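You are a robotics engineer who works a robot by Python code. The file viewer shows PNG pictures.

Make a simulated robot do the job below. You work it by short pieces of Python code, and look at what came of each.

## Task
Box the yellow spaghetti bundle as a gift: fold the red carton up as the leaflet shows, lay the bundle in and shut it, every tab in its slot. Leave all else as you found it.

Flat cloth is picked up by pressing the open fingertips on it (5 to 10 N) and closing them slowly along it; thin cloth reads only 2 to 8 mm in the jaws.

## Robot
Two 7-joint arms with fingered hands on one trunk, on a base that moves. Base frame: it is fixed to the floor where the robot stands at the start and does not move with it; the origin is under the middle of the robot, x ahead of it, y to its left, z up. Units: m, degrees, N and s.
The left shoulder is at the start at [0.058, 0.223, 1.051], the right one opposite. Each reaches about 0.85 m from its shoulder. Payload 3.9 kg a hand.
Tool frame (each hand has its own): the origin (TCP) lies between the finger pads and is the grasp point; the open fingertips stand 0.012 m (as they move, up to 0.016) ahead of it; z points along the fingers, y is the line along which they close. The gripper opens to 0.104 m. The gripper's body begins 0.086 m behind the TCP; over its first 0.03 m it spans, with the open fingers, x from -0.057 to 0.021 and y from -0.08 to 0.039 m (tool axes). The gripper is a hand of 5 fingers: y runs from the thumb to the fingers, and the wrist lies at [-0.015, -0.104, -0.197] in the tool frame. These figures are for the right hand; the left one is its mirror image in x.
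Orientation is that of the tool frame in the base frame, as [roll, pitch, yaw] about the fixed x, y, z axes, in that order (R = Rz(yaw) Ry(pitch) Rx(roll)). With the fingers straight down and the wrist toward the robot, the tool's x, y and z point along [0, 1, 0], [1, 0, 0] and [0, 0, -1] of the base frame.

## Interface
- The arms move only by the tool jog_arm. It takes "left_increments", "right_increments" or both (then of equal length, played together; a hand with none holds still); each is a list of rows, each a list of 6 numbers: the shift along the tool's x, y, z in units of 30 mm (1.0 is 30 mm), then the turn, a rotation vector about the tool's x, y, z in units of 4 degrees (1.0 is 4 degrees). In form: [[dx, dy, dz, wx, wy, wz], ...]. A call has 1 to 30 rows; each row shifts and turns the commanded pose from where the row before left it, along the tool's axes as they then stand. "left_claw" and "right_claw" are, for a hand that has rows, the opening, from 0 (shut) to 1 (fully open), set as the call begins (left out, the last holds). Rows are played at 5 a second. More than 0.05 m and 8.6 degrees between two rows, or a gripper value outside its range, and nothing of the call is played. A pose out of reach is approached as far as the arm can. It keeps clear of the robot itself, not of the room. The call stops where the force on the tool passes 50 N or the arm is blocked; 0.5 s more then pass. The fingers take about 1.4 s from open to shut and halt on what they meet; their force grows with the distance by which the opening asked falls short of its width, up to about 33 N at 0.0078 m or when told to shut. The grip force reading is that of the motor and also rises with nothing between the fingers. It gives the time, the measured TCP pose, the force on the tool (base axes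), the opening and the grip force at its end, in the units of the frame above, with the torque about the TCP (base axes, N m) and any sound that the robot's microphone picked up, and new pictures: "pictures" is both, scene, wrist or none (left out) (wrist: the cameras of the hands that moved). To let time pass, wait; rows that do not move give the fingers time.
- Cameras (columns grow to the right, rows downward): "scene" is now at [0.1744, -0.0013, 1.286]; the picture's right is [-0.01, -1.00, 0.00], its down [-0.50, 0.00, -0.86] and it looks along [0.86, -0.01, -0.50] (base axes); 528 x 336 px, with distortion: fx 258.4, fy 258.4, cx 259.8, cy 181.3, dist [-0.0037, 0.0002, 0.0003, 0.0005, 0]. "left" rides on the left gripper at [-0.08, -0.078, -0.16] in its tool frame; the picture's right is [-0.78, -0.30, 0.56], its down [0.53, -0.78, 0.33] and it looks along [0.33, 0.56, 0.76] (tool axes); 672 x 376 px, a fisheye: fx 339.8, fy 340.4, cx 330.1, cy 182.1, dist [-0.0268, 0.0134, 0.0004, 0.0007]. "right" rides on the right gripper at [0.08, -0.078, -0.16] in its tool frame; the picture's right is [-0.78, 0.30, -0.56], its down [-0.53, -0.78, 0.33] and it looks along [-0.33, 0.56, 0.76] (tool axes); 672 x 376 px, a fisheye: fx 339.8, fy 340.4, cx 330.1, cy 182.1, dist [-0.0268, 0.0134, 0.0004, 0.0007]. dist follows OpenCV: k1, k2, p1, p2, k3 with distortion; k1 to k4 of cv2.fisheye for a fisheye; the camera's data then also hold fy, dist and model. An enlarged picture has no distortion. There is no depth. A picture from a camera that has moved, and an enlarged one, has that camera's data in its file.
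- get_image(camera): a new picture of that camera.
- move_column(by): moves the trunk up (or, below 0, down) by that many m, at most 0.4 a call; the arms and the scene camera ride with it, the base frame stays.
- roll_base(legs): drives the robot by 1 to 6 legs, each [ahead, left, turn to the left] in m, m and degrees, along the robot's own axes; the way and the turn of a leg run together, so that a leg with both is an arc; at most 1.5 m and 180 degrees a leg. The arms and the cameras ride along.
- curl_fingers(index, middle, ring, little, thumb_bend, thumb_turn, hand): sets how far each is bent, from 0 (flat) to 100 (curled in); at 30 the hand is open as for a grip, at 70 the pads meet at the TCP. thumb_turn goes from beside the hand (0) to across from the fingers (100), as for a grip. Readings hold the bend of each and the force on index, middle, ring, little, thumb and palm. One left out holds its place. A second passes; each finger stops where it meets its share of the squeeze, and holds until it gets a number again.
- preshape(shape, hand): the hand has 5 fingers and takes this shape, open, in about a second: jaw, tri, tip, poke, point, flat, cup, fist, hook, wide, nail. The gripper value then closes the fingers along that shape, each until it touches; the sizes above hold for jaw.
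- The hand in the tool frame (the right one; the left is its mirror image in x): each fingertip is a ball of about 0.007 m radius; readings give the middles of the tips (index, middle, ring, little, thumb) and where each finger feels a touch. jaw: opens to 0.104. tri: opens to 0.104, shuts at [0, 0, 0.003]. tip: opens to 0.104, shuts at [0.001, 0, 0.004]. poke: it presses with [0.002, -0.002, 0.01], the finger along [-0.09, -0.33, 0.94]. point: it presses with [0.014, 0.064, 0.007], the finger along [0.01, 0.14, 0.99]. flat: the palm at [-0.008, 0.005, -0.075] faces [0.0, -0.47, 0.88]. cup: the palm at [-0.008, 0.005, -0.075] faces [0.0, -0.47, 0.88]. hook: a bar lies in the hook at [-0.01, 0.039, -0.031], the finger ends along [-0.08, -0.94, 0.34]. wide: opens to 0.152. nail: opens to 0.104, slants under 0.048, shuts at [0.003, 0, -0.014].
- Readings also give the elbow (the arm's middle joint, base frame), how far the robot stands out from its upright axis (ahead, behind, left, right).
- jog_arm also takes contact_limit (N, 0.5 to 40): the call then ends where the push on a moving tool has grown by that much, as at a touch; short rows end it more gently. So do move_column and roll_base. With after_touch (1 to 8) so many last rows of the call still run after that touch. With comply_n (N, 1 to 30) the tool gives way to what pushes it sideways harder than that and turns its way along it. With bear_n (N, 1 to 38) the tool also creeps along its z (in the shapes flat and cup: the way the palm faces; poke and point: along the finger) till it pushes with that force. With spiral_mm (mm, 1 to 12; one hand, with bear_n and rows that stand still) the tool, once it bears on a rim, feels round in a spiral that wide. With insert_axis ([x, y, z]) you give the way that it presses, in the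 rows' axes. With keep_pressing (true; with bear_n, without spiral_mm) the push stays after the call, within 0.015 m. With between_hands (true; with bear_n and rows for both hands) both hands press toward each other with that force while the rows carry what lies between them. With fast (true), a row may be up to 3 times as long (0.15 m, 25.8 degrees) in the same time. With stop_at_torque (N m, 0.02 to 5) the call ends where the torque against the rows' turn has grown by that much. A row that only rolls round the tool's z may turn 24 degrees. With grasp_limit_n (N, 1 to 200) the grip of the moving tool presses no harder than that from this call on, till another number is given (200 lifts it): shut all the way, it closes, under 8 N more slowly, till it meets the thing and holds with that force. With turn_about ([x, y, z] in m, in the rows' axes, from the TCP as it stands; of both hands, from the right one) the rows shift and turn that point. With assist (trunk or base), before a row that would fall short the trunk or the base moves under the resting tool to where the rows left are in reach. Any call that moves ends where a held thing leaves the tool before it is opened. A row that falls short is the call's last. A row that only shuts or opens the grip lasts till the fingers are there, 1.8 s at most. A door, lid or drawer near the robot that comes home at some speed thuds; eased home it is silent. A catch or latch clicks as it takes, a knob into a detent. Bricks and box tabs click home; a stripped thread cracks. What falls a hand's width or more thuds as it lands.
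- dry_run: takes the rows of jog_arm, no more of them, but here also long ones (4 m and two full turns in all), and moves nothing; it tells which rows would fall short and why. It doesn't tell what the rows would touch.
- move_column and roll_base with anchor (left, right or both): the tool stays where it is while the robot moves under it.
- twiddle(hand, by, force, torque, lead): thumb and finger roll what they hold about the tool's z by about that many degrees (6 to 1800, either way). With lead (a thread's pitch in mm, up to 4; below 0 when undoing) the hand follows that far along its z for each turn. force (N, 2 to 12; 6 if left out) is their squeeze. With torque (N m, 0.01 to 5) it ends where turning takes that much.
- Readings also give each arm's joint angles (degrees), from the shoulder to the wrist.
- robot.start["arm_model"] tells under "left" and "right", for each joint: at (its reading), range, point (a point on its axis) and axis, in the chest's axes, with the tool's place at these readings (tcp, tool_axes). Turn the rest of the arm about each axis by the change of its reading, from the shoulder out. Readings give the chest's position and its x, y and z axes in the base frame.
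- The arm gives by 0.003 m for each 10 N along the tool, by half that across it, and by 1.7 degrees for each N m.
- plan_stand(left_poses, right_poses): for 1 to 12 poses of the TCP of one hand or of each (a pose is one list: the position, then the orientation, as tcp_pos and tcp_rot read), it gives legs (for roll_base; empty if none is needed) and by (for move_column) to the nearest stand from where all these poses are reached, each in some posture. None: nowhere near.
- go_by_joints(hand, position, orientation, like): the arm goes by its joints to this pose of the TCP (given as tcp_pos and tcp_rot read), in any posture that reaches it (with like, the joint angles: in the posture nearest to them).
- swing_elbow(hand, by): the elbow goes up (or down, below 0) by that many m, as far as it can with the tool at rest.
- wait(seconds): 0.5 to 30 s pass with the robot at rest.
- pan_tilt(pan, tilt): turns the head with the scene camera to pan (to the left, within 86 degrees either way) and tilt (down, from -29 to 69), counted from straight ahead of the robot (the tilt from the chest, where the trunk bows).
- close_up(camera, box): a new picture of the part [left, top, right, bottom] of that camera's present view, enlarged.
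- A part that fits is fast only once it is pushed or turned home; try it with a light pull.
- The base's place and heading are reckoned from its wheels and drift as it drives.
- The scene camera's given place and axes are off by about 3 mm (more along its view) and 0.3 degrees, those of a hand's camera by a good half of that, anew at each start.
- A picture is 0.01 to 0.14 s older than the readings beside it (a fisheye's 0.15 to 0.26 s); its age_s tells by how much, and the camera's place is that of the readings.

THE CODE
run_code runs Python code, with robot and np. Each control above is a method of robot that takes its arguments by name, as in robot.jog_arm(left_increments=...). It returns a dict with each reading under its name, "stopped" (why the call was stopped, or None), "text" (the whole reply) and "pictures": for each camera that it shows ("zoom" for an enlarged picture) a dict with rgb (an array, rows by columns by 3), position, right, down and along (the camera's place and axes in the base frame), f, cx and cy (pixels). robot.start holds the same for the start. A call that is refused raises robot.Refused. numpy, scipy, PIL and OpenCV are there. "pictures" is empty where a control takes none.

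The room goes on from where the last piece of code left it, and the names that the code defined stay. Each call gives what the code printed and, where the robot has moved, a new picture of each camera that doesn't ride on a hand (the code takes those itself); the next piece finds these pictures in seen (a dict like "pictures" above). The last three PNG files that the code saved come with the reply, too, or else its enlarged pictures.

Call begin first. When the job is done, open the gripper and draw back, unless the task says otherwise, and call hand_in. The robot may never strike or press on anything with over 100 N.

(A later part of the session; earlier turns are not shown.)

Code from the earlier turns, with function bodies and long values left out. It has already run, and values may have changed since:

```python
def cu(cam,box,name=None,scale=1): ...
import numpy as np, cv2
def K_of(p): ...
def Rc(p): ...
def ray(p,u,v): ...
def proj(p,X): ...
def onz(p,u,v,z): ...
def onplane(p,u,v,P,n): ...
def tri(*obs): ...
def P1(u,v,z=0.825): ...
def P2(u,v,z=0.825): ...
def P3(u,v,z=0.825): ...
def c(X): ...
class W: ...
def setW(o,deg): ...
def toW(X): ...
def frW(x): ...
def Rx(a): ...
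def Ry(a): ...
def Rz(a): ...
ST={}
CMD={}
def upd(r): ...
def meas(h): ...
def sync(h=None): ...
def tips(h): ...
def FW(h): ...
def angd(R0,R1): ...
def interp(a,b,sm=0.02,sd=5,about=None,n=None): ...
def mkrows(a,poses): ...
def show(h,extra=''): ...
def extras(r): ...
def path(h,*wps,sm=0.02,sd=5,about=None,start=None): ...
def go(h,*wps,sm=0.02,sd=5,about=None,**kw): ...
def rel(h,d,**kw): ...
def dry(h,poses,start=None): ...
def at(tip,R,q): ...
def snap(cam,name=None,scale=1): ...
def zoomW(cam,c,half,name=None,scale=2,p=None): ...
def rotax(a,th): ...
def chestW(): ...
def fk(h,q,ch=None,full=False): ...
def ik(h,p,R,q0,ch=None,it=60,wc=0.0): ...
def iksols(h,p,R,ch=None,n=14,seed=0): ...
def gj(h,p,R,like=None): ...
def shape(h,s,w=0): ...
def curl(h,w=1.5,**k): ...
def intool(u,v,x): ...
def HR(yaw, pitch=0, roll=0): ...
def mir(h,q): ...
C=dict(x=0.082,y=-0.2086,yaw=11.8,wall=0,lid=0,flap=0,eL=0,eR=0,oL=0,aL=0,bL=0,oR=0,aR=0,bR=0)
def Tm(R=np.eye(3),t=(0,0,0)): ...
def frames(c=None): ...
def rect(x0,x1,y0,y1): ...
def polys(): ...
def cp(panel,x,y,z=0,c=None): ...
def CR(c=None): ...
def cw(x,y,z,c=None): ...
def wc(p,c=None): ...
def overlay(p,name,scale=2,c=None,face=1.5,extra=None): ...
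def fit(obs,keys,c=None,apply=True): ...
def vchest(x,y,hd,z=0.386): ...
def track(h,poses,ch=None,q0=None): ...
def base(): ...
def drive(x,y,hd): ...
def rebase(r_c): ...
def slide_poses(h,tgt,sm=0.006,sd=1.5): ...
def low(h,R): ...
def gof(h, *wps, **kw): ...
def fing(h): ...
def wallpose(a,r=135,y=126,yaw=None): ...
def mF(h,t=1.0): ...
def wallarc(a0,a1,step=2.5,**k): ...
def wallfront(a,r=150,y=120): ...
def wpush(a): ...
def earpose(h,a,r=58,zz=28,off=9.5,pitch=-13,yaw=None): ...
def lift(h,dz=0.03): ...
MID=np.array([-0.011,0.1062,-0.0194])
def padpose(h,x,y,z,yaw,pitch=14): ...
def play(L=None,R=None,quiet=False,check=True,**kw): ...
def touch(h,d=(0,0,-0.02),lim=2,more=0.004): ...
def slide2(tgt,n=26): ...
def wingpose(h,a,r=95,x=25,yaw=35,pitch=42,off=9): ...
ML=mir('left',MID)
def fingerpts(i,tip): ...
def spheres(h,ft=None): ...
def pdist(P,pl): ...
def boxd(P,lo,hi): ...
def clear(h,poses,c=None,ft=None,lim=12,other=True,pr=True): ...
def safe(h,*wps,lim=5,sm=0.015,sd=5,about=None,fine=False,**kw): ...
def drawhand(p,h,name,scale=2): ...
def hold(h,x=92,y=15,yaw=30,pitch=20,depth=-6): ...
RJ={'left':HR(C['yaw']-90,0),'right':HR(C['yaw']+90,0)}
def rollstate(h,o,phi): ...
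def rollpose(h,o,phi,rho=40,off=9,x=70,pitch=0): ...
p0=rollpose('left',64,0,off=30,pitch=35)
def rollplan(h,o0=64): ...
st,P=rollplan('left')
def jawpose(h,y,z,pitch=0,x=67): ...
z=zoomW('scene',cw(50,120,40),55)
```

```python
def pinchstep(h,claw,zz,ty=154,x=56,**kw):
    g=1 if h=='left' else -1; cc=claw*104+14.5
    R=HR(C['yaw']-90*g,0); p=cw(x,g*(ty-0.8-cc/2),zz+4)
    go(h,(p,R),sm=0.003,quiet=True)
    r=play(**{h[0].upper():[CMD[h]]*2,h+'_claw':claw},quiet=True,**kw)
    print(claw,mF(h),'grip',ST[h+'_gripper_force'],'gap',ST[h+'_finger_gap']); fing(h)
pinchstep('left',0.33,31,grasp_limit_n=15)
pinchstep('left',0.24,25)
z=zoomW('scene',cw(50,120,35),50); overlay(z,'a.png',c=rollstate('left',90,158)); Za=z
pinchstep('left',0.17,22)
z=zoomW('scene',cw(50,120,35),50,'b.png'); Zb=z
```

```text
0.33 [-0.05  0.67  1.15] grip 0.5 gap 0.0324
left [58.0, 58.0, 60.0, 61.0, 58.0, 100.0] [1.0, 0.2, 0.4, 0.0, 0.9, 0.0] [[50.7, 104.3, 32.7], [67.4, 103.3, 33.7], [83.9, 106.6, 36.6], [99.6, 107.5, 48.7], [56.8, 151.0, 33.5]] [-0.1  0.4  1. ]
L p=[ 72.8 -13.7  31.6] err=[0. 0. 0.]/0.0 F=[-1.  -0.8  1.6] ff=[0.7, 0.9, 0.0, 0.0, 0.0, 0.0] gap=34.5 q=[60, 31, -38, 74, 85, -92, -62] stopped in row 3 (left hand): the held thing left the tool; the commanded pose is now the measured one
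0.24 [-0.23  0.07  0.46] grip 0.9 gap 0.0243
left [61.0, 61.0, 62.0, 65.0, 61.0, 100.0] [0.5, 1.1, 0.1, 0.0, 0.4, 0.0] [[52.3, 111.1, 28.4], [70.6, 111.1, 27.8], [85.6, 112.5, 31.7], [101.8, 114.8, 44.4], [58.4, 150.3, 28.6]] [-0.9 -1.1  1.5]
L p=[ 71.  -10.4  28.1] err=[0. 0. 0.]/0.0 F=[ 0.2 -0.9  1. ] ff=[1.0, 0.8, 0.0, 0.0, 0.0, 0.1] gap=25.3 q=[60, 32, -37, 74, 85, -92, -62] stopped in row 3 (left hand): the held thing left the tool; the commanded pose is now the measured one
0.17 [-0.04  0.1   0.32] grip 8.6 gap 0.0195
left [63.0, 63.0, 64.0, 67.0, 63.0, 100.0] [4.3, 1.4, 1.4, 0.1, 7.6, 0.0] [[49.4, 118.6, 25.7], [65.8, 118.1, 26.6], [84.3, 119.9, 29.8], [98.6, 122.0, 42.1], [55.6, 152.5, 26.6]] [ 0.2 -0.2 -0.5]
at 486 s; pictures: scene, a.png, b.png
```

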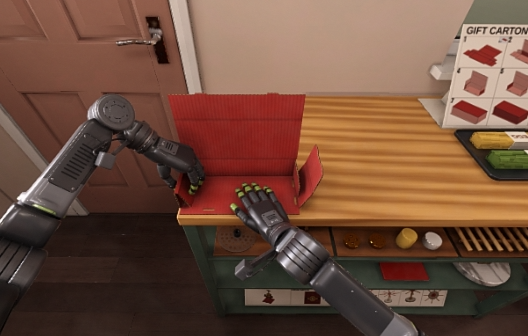

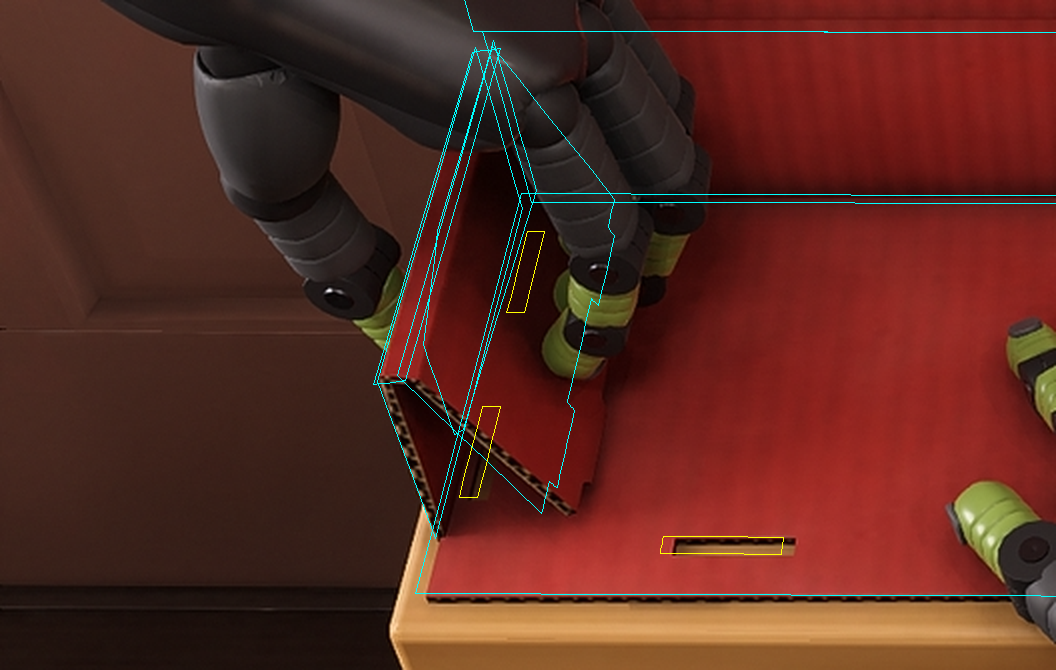

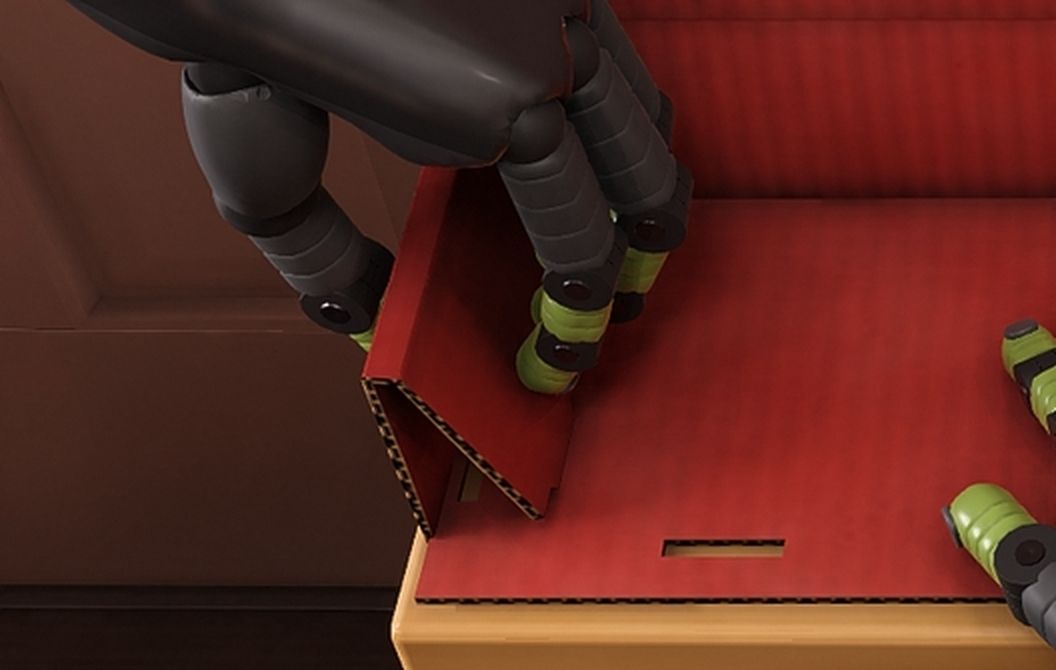

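```python
fing('right')
p,R=CMD['left']
r=play(L=path('left',(cw(56,138.5,28),R),sm=0.001)+[(cw(56,138.5,28),R)]*3,left_claw=0.11,grasp_limit_n=25); print(mF('left'),ST['left_gripper_force']); fing('left')
z=zoomW('scene',cw(50,120,35),50,'b.png'); Zb=z
```

```text
right [0.0, 0.0, 0.0, 0.0, 71.0, 0.0] [0.1, 1.2, 0.0, 0.0, 0.0, 0.0] [[67.6, 7.7, 9.5], [87.3, -8.4, 7.8], [87.4, -31.6, 9.7], [72.7, -63.9, 12.0], [12.4, 14.9, 14.3]] [-0.7  0.5  1.8]
L p=[69.3 -6.1 29.1] err=[-1.8  0.   1.1]/0.0 F=[ 0.1 -1.4  0.4] ff=[6.1, 1.6, 1.4, 0.3, 8.6, 0.0] gap=12.3 q=[59, 32, -37, 75, 85, -92, -62] 
[ 0.   -0.85 -0.05] 10.7
left [66.0, 66.0, 66.0, 70.0, 65.0, 100.0] [3.6, 1.0, 0.0, 0.2, 4.4, 0.1] [[48.2, 126.5, 25.2], [65.7, 125.7, 25.2], [81.1, 124.6, 29.9], [97.5, 128.2, 41.5], [53.8, 151.1, 27.0]] [ 0.5 -0.2  0.3]
at 489 s; pictures: scene, b.png
```

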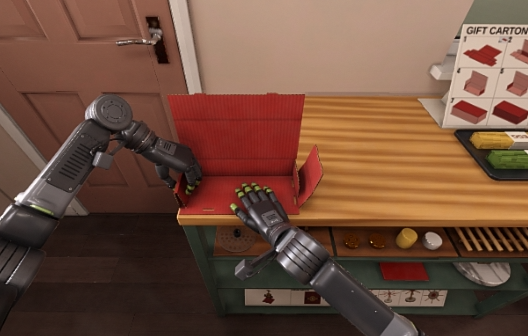

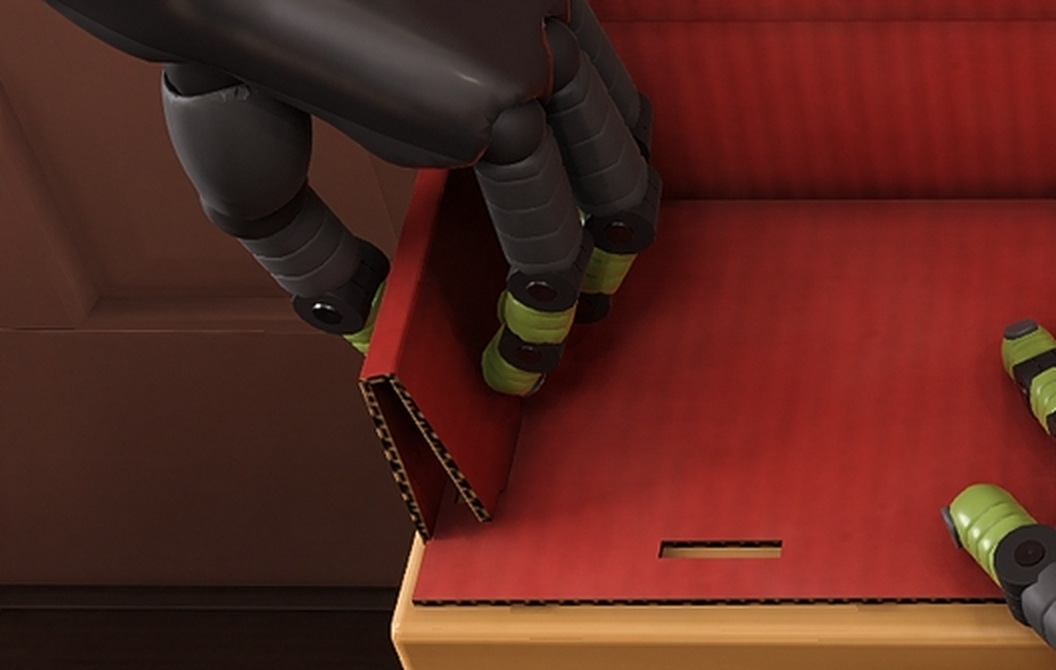

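```python
r=play(L=path('left',(cw(56,141.5,28),R),sm=0.001)+[(cw(56,141.5,28),R)]*4,left_claw=0.02,grasp_limit_n=25); print(mF('left'),ST['left_gripper_force']); fing('left')
z=zoomW('scene',cw(50,120,35),50,'b.png'); Zb=z
```

```text
L p=[71.1 -4.2 27.8] err=[-0.  -1.1 -0.2]/0.1 F=[-0.1 -1.4  0.1] ff=[13.0, 4.1, 1.5, 1.5, 19.5, 0.1] gap=8.4 q=[60, 32, -37, 74, 85, -92, -63] 
[-0.11 -0.89 -0.04] 22.8
left [68.0, 69.0, 69.0, 70.0, 67.0, 100.0] [12.9, 4.2, 1.7, 1.7, 19.8, 0.0] [[46.9, 131.0, 24.4], [67.2, 130.4, 24.7], [83.2, 130.4, 28.9], [96.5, 131.6, 40.3], [54.3, 150.1, 26.1]] [ 0.4 -0.8 -0.4]
at 492 s; pictures: scene, b.png
```

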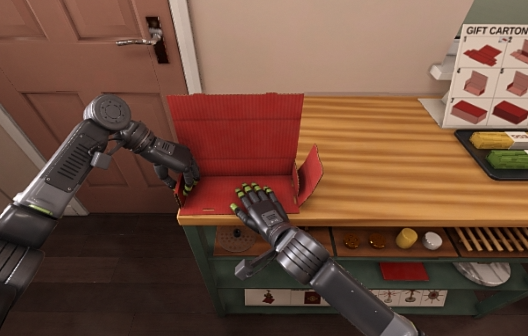

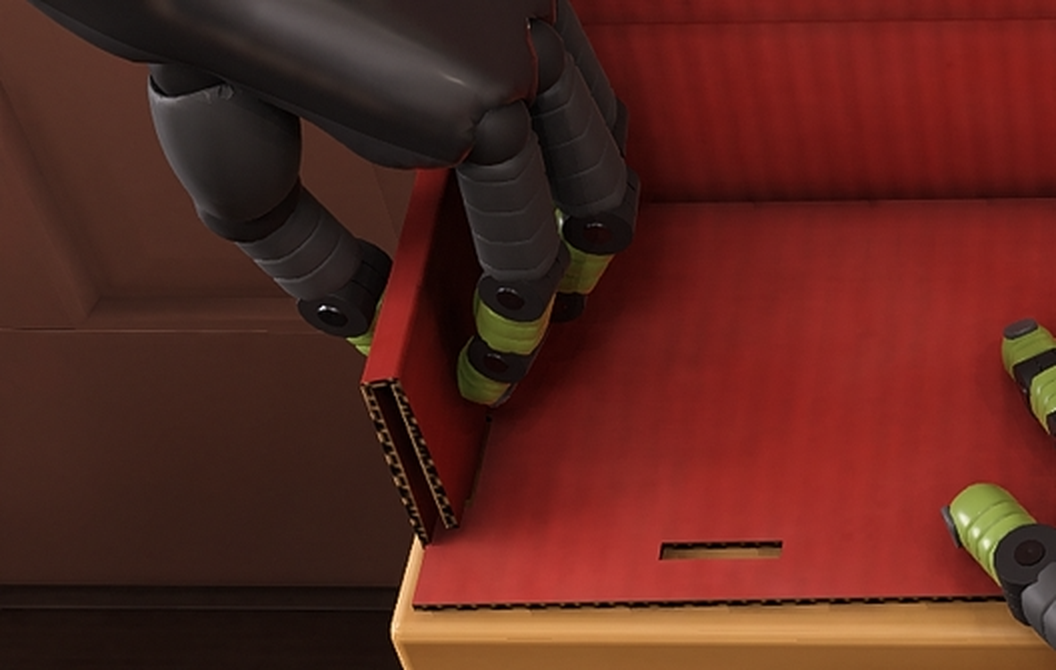

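```python
print(r['text'][-400:]); print('---',ST['text'][-300:]); print([k for k in ST if 'sound' in k or 'hear' in k])
def upd(r):
    ST.update({k:v for k,v in r.items() if k!='pictures'})
    for l in r['text'].split('\n'):
        if any(w in l.lower() for w in('sound','click','thud','heard','crack')): print('SOUND',r['t'],l)
    return r
rel('left',[0,0,-0.003],sm=0.001); print(mF('left'))
r=play(L=[CMD['left']]*3,left_claw=0.35); mF('left',1)
z=zoomW('scene',cw(60,120,30),45,'b.png'); Zb=z
```

```text
32.8]
right_elbow: [0.4672, 0.6846, 0.8203]
left joints allow a turn about the tool's z of: [110.0, -130.0]
trunk travel left (down, up): [-0.236, 0.155]
robot x, y, heading: [0.4314, 1.0236, -21.4]
stands out: [0.603, 0.4, 0.466, 0.374]
chest position: [0.4334, 1.0252, 1.1215]
chest axes: [[0.9276, -0.3628, -0.0891], [0.3642, 0.9313, -0.0008], [0.0833, -0.0317, 0.996]]
head pan, tilt: [0.1, 42.1]
---  0.8222]
trunk travel left (down, up): [-0.236, 0.155]
robot x, y, heading: [0.4314, 1.0236, -21.4]
stands out: [0.603, 0.4, 0.466, 0.374]
chest position: [0.4332, 1.0252, 1.1215]
chest axes: [[0.9276, -0.3629, -0.089], [0.3642, 0.9313, -0.0008], [0.0832, -0.0317, 0.996]]
head pan, tilt: [0.1, 42.1]
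[]
L p=[71.  -2.5 27.3] err=[-0.1  0.6  2.3]/0.2 F=[-2.3  0.7  3.3] ff=[9.8, 3.5, 1.9, 1.7, 16.7, 0.1] gap=6.8 q=[59, 32, -37, 74, 85, -92, -63] 
[-1.65 -0.38  3.66]
SOUND 497.2 heard: click, click
L p=[70.5 -2.2 28.8] err=[-0.7  0.9  3.8]/0.3 F=[0.8 0.1 0.3] ff=[0.0, 0.0, 0.0, 0.0, 0.1, 0.0] gap=35.8 q=[59, 32, -37, 74, 85, -92, -63] heard: click, click
at 498 s; pictures: scene, b.png
```

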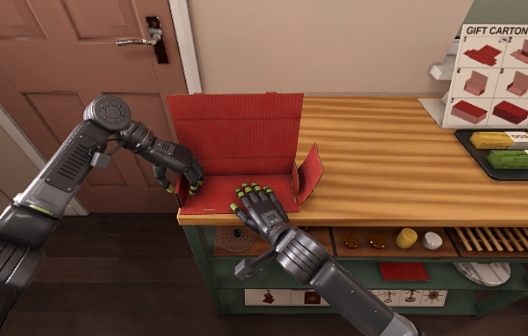

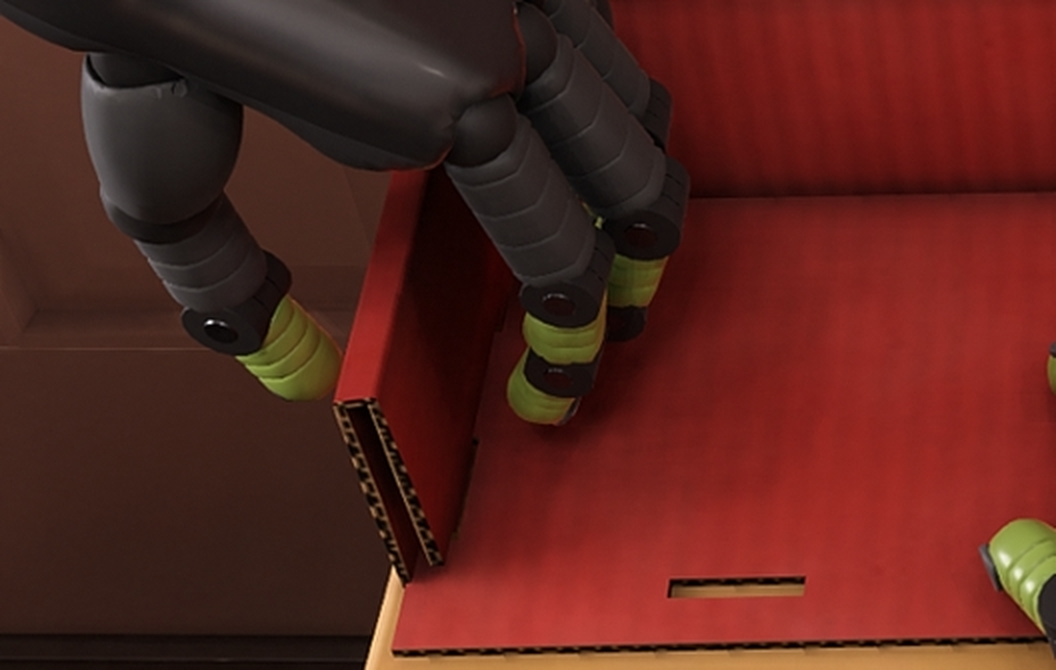

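```python
C.update(oL=90,aL=90,bL=90,eL=90)
sync()
go('left',(cw(54,141,100),None),sm=0.008,quiet=True)
safe('left',(cw(30,200,130),None),quiet=True)
rel('right',[0,0,0.03],sm=0.005,quiet=True); sync('right')
safe('right',padpose('right',70,0,100,35,5),padpose('right',70,-20,170,55,-5),(cw(55,-300,165),RJ['right']),about=MID,quiet=True,lim=8)
shape('right','jaw',1); play(R=[CMD['right']]*2,right_claw=0.42)
shape('left','flat',1)
z=zoomW('scene',cw(60,0,60),140); overlay(z,'a.png'); Za=z
```

```text
R p=[  63.6 -446.4  166.1] err=[-2.9 -1.8  1.1]/0.5 F=[ 0.1 -0.3  0.3] ff=[0.0, 0.0, 0.0, 0.0, 0.0, 0.0] gap=42.1 q=[74, 39, -37, 73, 95, -104, -58]
at 516 s; pictures: scene, a.png
```

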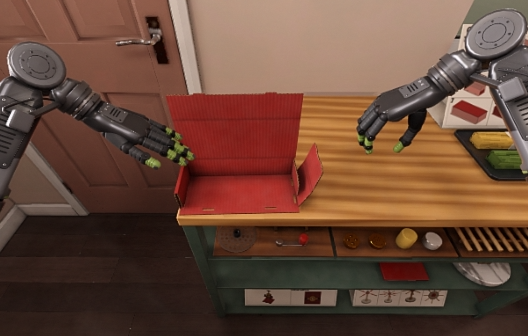

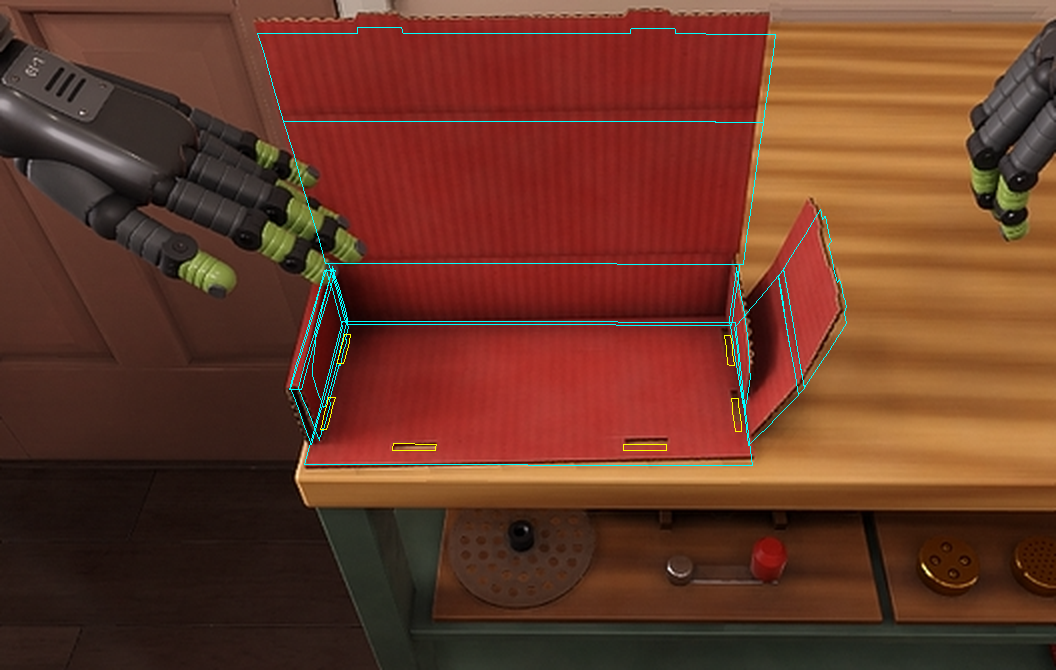

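```python
fit([(Za,2,'base',(0,143.2,1.5),(304,465)),(Za,2,'base',(0,-143.2,1.5),(751,456)),(Za,2,'base',(14,75,1.5),(414,445)),(Za,2,'base',(14,-75,1.5),(645,441)),(Za,2,'flap',(57.5,142.7,1.5),(254,21)),(Za,2,'flap',(57.5,-142.7,1.5),(770,16)),(Za,2,'lid',(0,-142.7,1.5),(738,260))],['x','y','yaw','wall'])
fit([(Za,2,'aR',(16.9,0,1.5),(799,391)),(Za,2,'bR',(19.7,56,1.5),(840,313)),(Za,2,'bR',(121.2,56,1.5),(809,201))],['oR','bR'])
safe('left',padpose('left',50,20,150,-50,5),padpose('left',70,5,110,-25,10),padpose('left',90,5,40,-22,20),about=ML,quiet=True,lim=8)
hold('left',y=5,yaw=22)
st,P=rollplan('right')
clear('right',P,c=[rollstate('right',*s_) for s_ in st])
p0=rollpose('right',64,10,off=32,pitch=35)
safe('right',p0,fine=True)
z=zoomW('scene',cw(60,-130,60),100); overlay(z,'a.png'); Za=z; fing('left')
```

```text
{'x': 0.017, 'y': -0.1441, 'yaw': 0.8, 'wall': 87.5} res [ 0.6 -0.5  0.2  1.9  0.   0.3 -0.7  1.   3.6  1.9 -3.3  2.2 -0.4 -4.6]
{'oR': 61.9, 'bR': 11.3} res [-0.  -3.2 -1.4  1.8  1.1  1.5]
left [0.0, 0.0, 0.0, 1.0, 71.0, 0.0] [3.1, 3.5, 1.2, 1.5, 0.1, 0.1] [[72.8, -13.1, 7.6], [93.2, 3.4, 7.4], [90.5, 28.5, 8.2], [74.7, 58.1, 7.6], [19.6, -21.9, 10.1]] [-0.3  1.6  9.5]
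clear right 30 ['bR/middle:-8@0', 'bR/middletip:-8@0', 'bR/ring:-3@0', 'bR/ringtip:-3@0', 'bR/index:-1@0', 'bR/indextip:-1@0', 'bR/littletip:4@0', 'aR/thumbtip:5@29', 'oR/thumbtip:5@29', 'bR/thumbtip:9@29', 'bR/little:10@0', 'eR/thumbtip:10@29']
R p=[  75.  -385.3   78. ] err=[-3.8 -2.4  1.6]/0.5 F=[0.4 0.3 0.4] ff=[0.0, 0.1, 0.1, 0.0, 0.1, 0.0] gap=42.9 q=[55, 32, -24, 60, 112, -92, -78] 
left [0.0, 0.0, 0.0, 0.0, 71.0, 0.0] [2.4, 7.2, 1.9, 0.1, 0.0, 0.0] [[72.7, -12.4, 6.5], [90.5, 4.5, 7.3], [90.3, 30.0, 7.9], [75.6, 58.2, 11.5], [19.2, -20.9, 12.7]] [ 1.1  1.7 11.2]
at 530 s; pictures: scene, a.png
```

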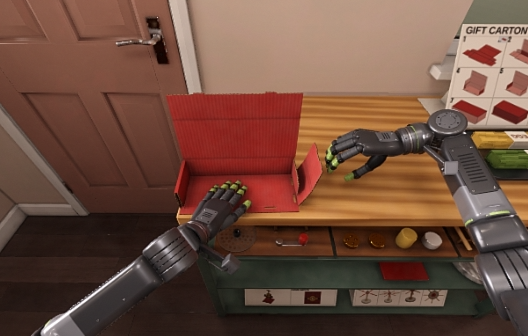

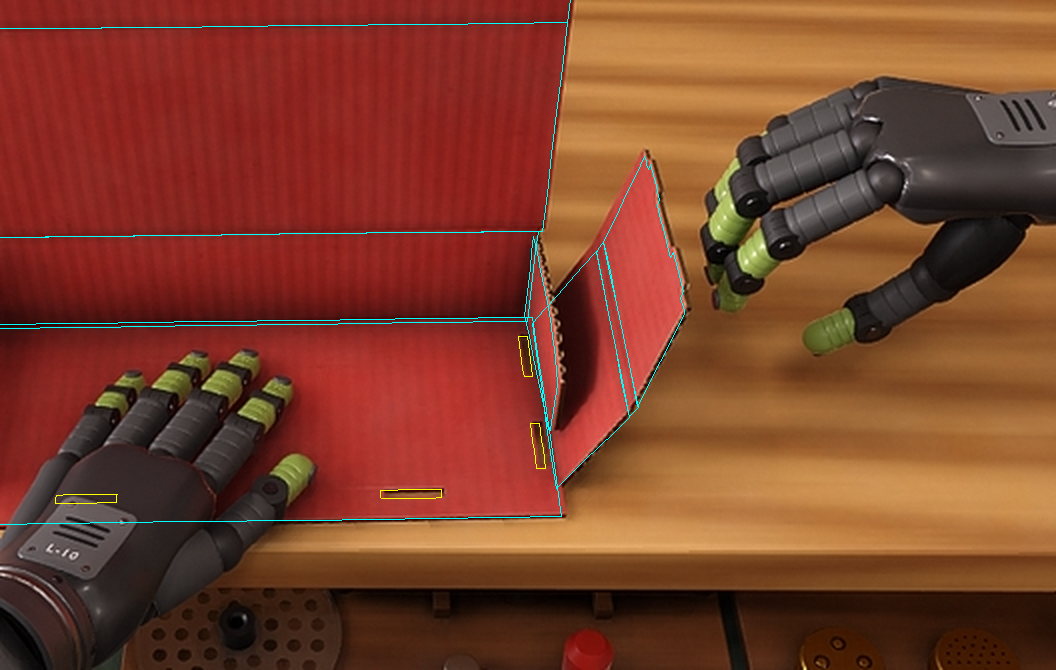

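```python
show('right')
play(R=path('right',P[0],sm=0.005)+P[1:20]); print(mF('right'),ST['right_finger forces'])
z=zoomW('scene',cw(60,-120,60),70); overlay(z,'a.png',c=rollstate('right',*st[19]))
play(R=P[20:]); print(mF('right'),ST['right_finger forces']); fing('right')
z=zoomW('scene',cw(60,-120,60),70); overlay(z,'b.png',c=rollstate('right',*st[-1])); Za=z
```

```text
R p=[  79.9 -382.1   75.6] err=[ 1.1  0.7 -0.8]/0.6 F=[-0.  -0.4  0.1] ff=[0.0, 0.0, 0.0, 0.0, 0.0, 0.0] gap=42.9 q=[56, 31, -24, 59, 111, -93, -78] 
R p=[  75.  -289.    95.7] err=[ 0.5  1.2 -0.5]/0.4 F=[-0.9 -1.4  1. ] ff=[2.0, 0.1, 0.0, 0.0, 0.1, 0.0] gap=42.9 q=[63, 26, -37, 74, 96, -86, -58] 
[-0.18 -2.05  0.82] [1.9, 0.0, 0.0, 0.0, 0.0, 0.0]
R p=[  73.  -269.7   71.8] err=[-1.2  0.3 -0.6]/0.1 F=[-0.3 -1.4  1.6] ff=[1.2, 0.4, 0.0, 0.1, 0.1, 0.0] gap=44.3 q=[65, 23, -42, 74, 89, -85, -54] 
[-0.6  -0.63  1.65] [0.0, 1.5, 0.0, 0.1, 0.0, 0.0]
right [53.0, 53.0, 53.0, 53.0, 54.0, 100.0] [0.0, 1.5, 0.0, 0.1, 0.0, 0.0] [[49.2, -97.5, 71.6], [65.0, -97.4, 71.7], [81.9, -97.0, 75.1], [96.5, -97.4, 88.2], [54.4, -155.6, 65.2]] [-0.8 -0.6  2.2]
at 539 s; pictures: scene, a.png, b.png
```

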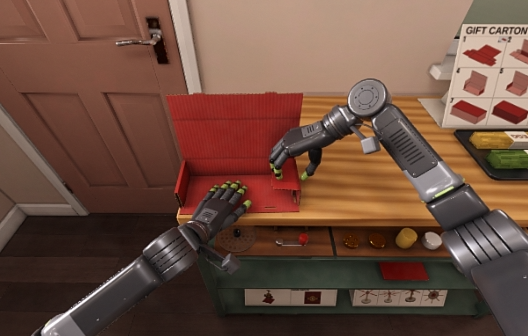

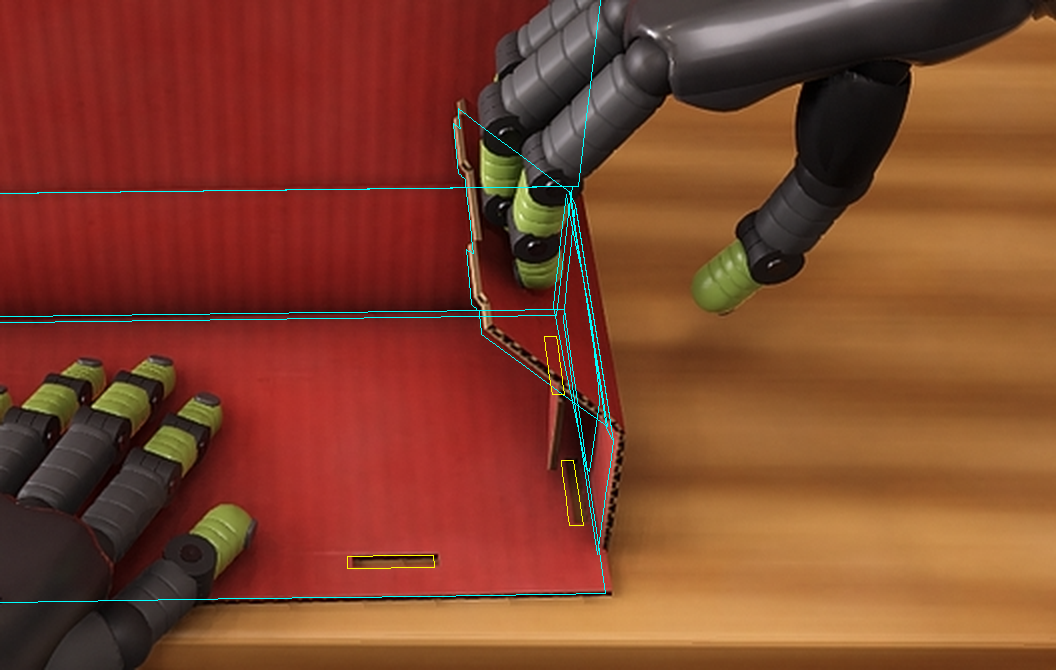

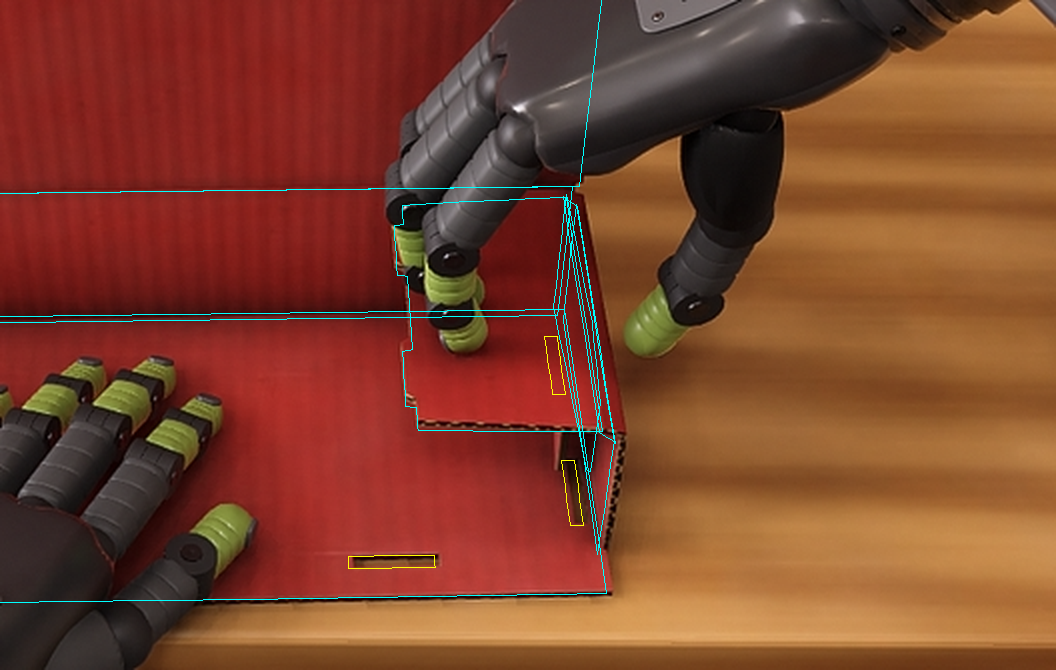

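```python
for (y,zz,pt) in ((97,60,8),(97,50,5),(97,40,2)):
    go('right',jawpose('right',y,zz,pt),sm=0.003,quiet=True); print(zz,mF('right'),ST['right_finger forces'])
fing('right')
z=zoomW('scene',cw(50,-120,40),50); overlay(z,'a.png',c=rollstate('right',90,128)); Za=z
pinchstep('right',0.33,31,ty=155.5,grasp_limit_n=15)
pinchstep('right',0.24,25,ty=155.5)
pinchstep('right',0.17,22,ty=154)
z=zoomW('scene',cw(50,-120,35),50,'b.png'); Zb=z
```

```text
60 [-0.26 -0.08  0.98] [0.0, 1.5, 0.0, 0.0, 0.0, 0.0]
50 [0.04 0.19 1.4 ] [0.0, 1.2, 0.0, 0.0, 0.0, 0.0]
40 [-0.18  0.66  1.66] [0.1, 1.4, 0.0, 0.0, 0.1, 0.1]
right [53.0, 53.0, 53.0, 53.0, 54.0, 100.0] [0.1, 1.4, 0.0, 0.0, 0.1, 0.1] [[51.0, -95.4, 40.0], [67.4, -95.2, 40.9], [83.7, -94.5, 43.5], [98.3, -93.5, 56.6], [56.2, -153.9, 40.0]] [0.2 1.1 0.1]
0.33 [ 0.1  -0.31  1.24] grip 1.3 gap 0.0326
right [58.0, 57.0, 60.0, 61.0, 58.0, 100.0] [0.5, 0.8, 0.2, 0.0, 0.7, 0.0] [[50.4, -105.9, 31.3], [67.0, -104.6, 31.2], [82.4, -107.2, 34.5], [99.7, -107.0, 46.6], [56.2, -151.3, 31.2]] [-0.6  0.3  1.9]
R p=[  76.8 -274.    32.8] err=[0. 0. 0.]/0.0 F=[-0.4  1.2  0.9] ff=[0.7, 0.8, 0.1, 0.0, 0.0, 0.1] gap=35.6 q=[65, 22, -47, 73, 83, -85, -54] stopped in row 3 (right hand): the held thing left the tool; the commanded pose is now the measured one
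0.24 [-0.37 -0.98  0.35] grip 1.0 gap 0.0245
right [61.0, 60.0, 62.0, 65.0, 62.0, 100.0] [0.9, 0.7, 0.0, 0.1, 0.7, 0.0] [[50.6, -109.0, 29.1], [68.0, -108.9, 29.7], [83.5, -109.9, 33.3], [98.0, -113.4, 45.8], [56.5, -147.4, 30.3]] [-0.1  0.4  1.3]
R p=[  75.3 -274.9   30.6] err=[0. 0. 0.]/0.0 F=[0.2 0.5 1.7] ff=[0.5, 0.6, 0.0, 0.1, 0.0, 0.0] gap=24.7 q=[64, 23, -47, 74, 83, -85, -54] stopped in row 4 (right hand): the held thing left the tool; the commanded pose is now the measured one
0.17 [-0.29 -0.35  0.56] grip 5.4 gap 0.0194
right [63.0, 63.0, 65.0, 67.0, 62.0, 100.0] [2.5, 1.0, 0.7, 0.1, 4.0, 0.1] [[50.5, -115.6, 27.2], [67.6, -113.8, 26.5], [83.3, -116.3, 30.7], [100.3, -118.6, 42.2], [56.6, -149.2, 28.3]] [-0.2  0.2  1.2]
at 556 s; pictures: scene, a.png, b.png
```

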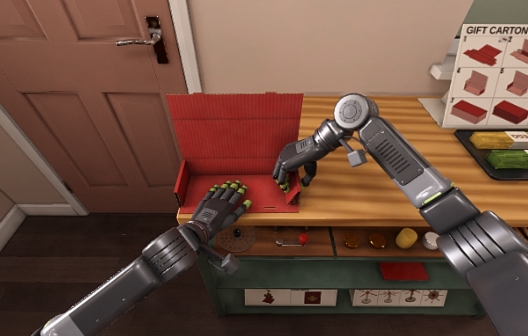

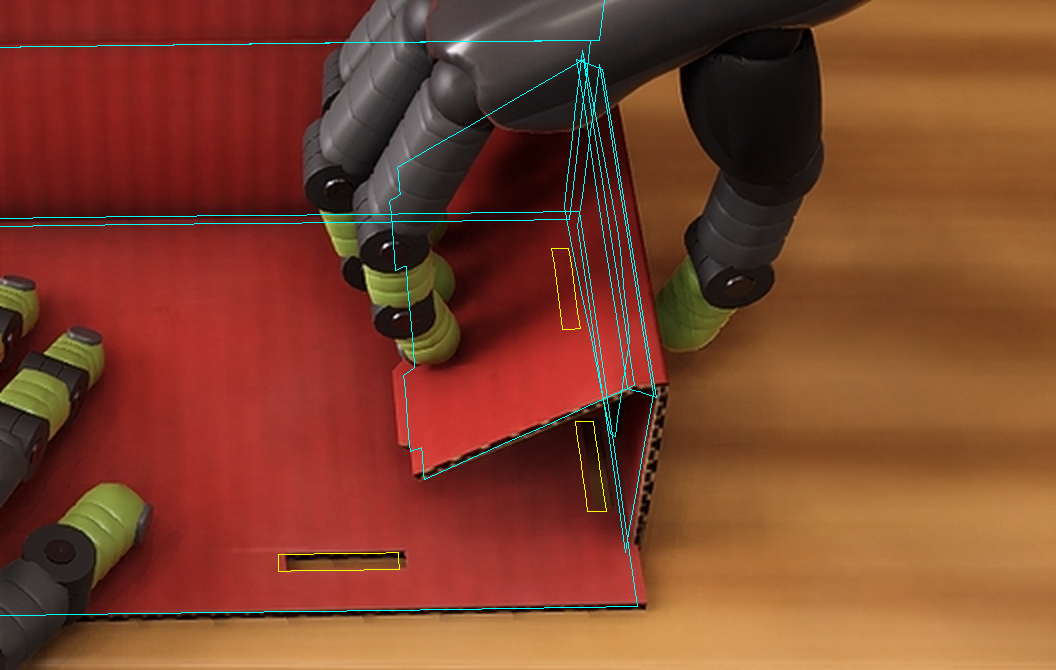

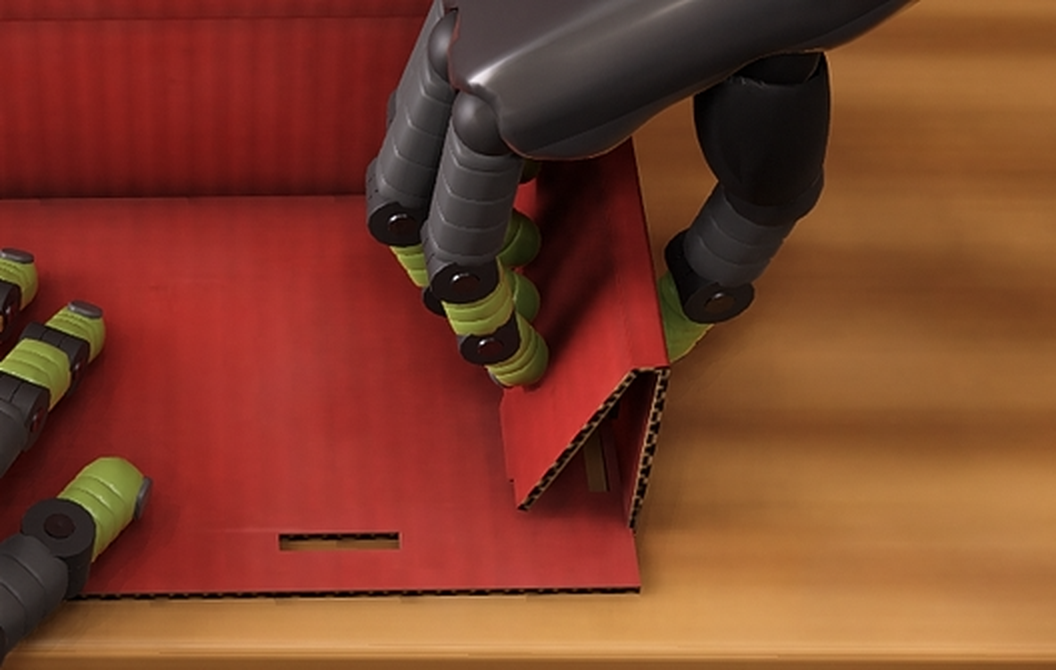

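```python
fing('left')
p,R=CMD['right']
r=play(R=path('right',(cw(56,-137,28),R),sm=0.001)+[(cw(56,-137,28),R)]*3,right_claw=0.11,grasp_limit_n=25); print(mF('right'),ST['right_gripper_force']); fing('right')
z=zoomW('scene',cw(50,-120,35),50,'a.png')
r=play(R=path('right',(cw(56,-140,28),R),sm=0.001)+[(cw(56,-140,28),R)]*4,right_claw=0.02,grasp_limit_n=25); print(mF('right'),ST['right_gripper_force']); fing('right')
z=zoomW('scene',cw(50,-120,35),50,'b.png'); Zb=z
```

```text
left [0.0, 0.0, 0.0, 0.0, 71.0, 0.0] [0.1, 0.8, 0.2, 0.0, 0.0, 0.1] [[73.0, -12.0, 11.3], [92.0, 4.6, 9.5], [92.0, 27.8, 10.5], [77.1, 57.6, 13.7], [20.6, -21.5, 15.2]] [-0.  -0.5  0.8]
R p=[  74.3 -279.3   29.5] err=[-0.6  1.   1.5]/0.2 F=[-0.6  2.3  4.4] ff=[10.8, 5.3, 2.9, 0.0, 16.6, 0.0] gap=16.3 q=[64, 23, -46, 74, 84, -85, -54] 
[-0.14  1.63  4.89] 20.8
right [65.0, 65.0, 66.0, 68.0, 63.0, 100.0] [10.6, 4.9, 2.6, 0.1, 16.5, 0.0] [[50.5, -120.9, 25.5], [67.3, -121.5, 26.1], [82.7, -121.8, 30.5], [98.3, -123.4, 41.5], [55.4, -149.8, 27.1]] [-0.6  0.5  4.5]
R p=[  73.3 -284.5   28.7] err=[-1.6 -1.2  0.7]/0.1 F=[ 0.1 -0.2  2.4] ff=[11.9, 4.9, 1.3, 1.9, 19.3, 0.0] gap=9.4 q=[64, 24, -46, 74, 84, -86, -55] 
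[0.52 0.48 2.47] 25.7
right [68.0, 68.0, 69.0, 70.0, 66.0, 100.0] [11.7, 4.9, 1.4, 2.0, 19.6, 0.0] [[47.3, -131.6, 25.1], [65.6, -130.3, 25.2], [82.3, -130.5, 31.3], [96.5, -131.9, 40.3], [54.3, -148.4, 27.7]] [-0.1  1.4  2.4]
at 563 s; pictures: scene, a.png, b.png
```

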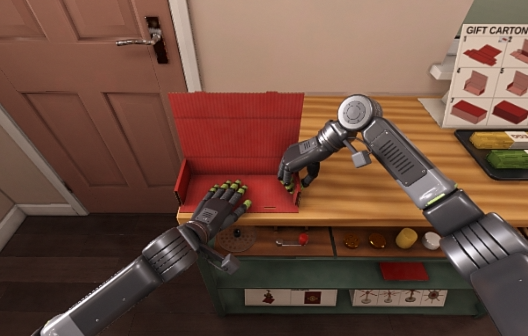

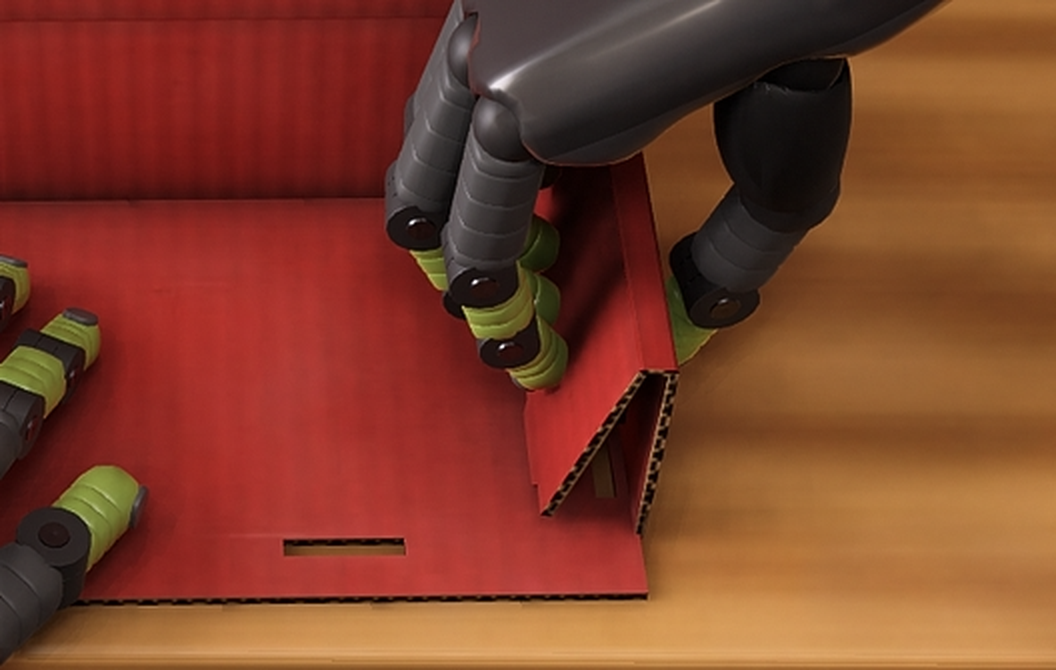

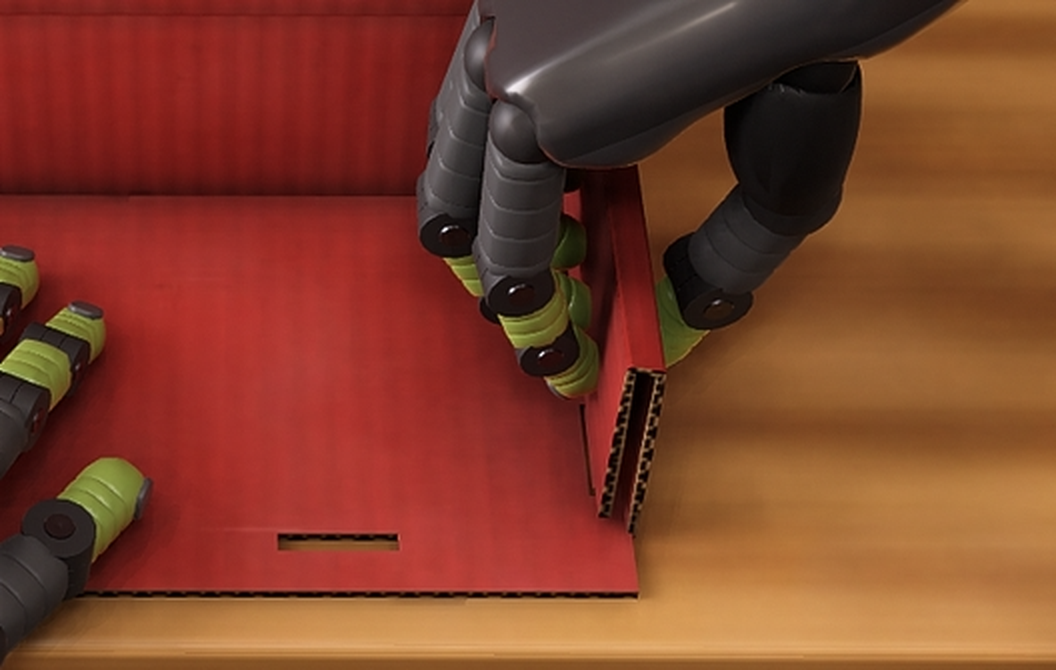

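```python
rel('right',[0,0,-0.003],sm=0.001); print(mF('right'))
r=play(R=[CMD['right']]*3,right_claw=0.35); mF('right',1)
z=zoomW('scene',cw(60,-120,30),45,'b.png'); Zb=z
```

```text
R p=[  73.  -284.7   28.4] err=[-1.9 -1.4  3.4]/0.3 F=[-2.3 -0.5  7.2] ff=[11.8, 5.1, 1.2, 2.1, 19.8, 0.1] gap=9.0 q=[64, 24, -46, 73, 84, -86, -55] 
[-2.38  0.19  7.82]
SOUND 567.5 heard: click, click, click, click
R p=[  73.4 -284.5   28.6] err=[-1.5 -1.2  3.6]/0.6 F=[-0.1  0.2 -0.2] ff=[0.1, 0.1, 0.1, 0.0, 0.0, 0.0] gap=36.6 q=[64, 23, -46, 73, 84, -86, -55] heard: click, click, click, click
at 568 s; pictures: scene, b.png
```

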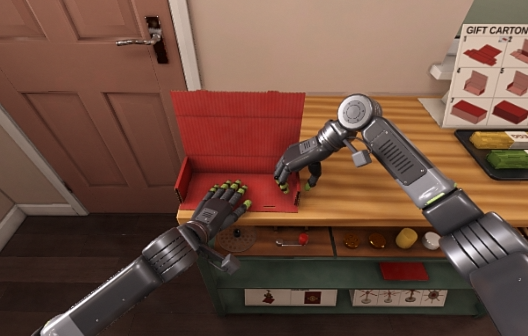

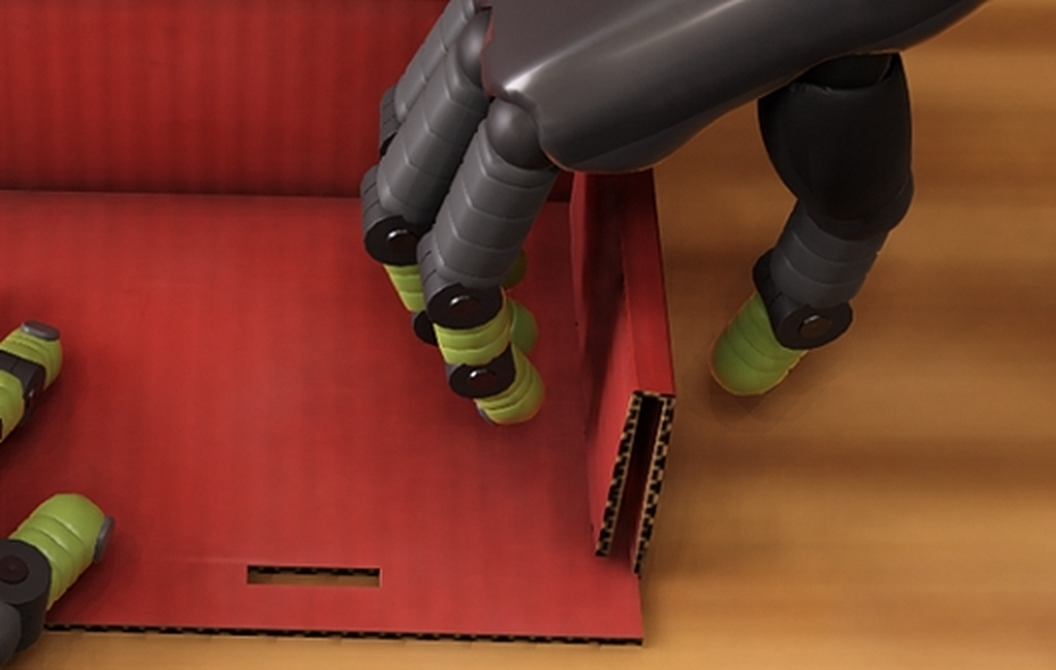

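```python
C.update(oR=90,aR=90,bR=90,eR=90); sync()
go('right',(CMD['right'][0]+[0,0,0.075],None),sm=0.008,quiet=True)
safe('right',(cw(30,-230,140),None),quiet=True)
rel('left',[0,0,0.03],sm=0.005,quiet=True); sync('left')
safe('left',padpose('left',70,0,100,-30,5),padpose('left',60,60,150,-55,-5),padpose('left',20,170,150,-70,-5),about=ML,quiet=True,lim=8)
Za=zoomW('scene',cw(60,0,80),125); overlay(Za,'a.png')
Zb=zoomW('scene',cw(70,138,25),42,'b.png'); Zc=zoomW('scene',cw(70,-138,25),42,'c.png')
```

```text
at 581 s; pictures: scene, a.png, b.png, c.png
```

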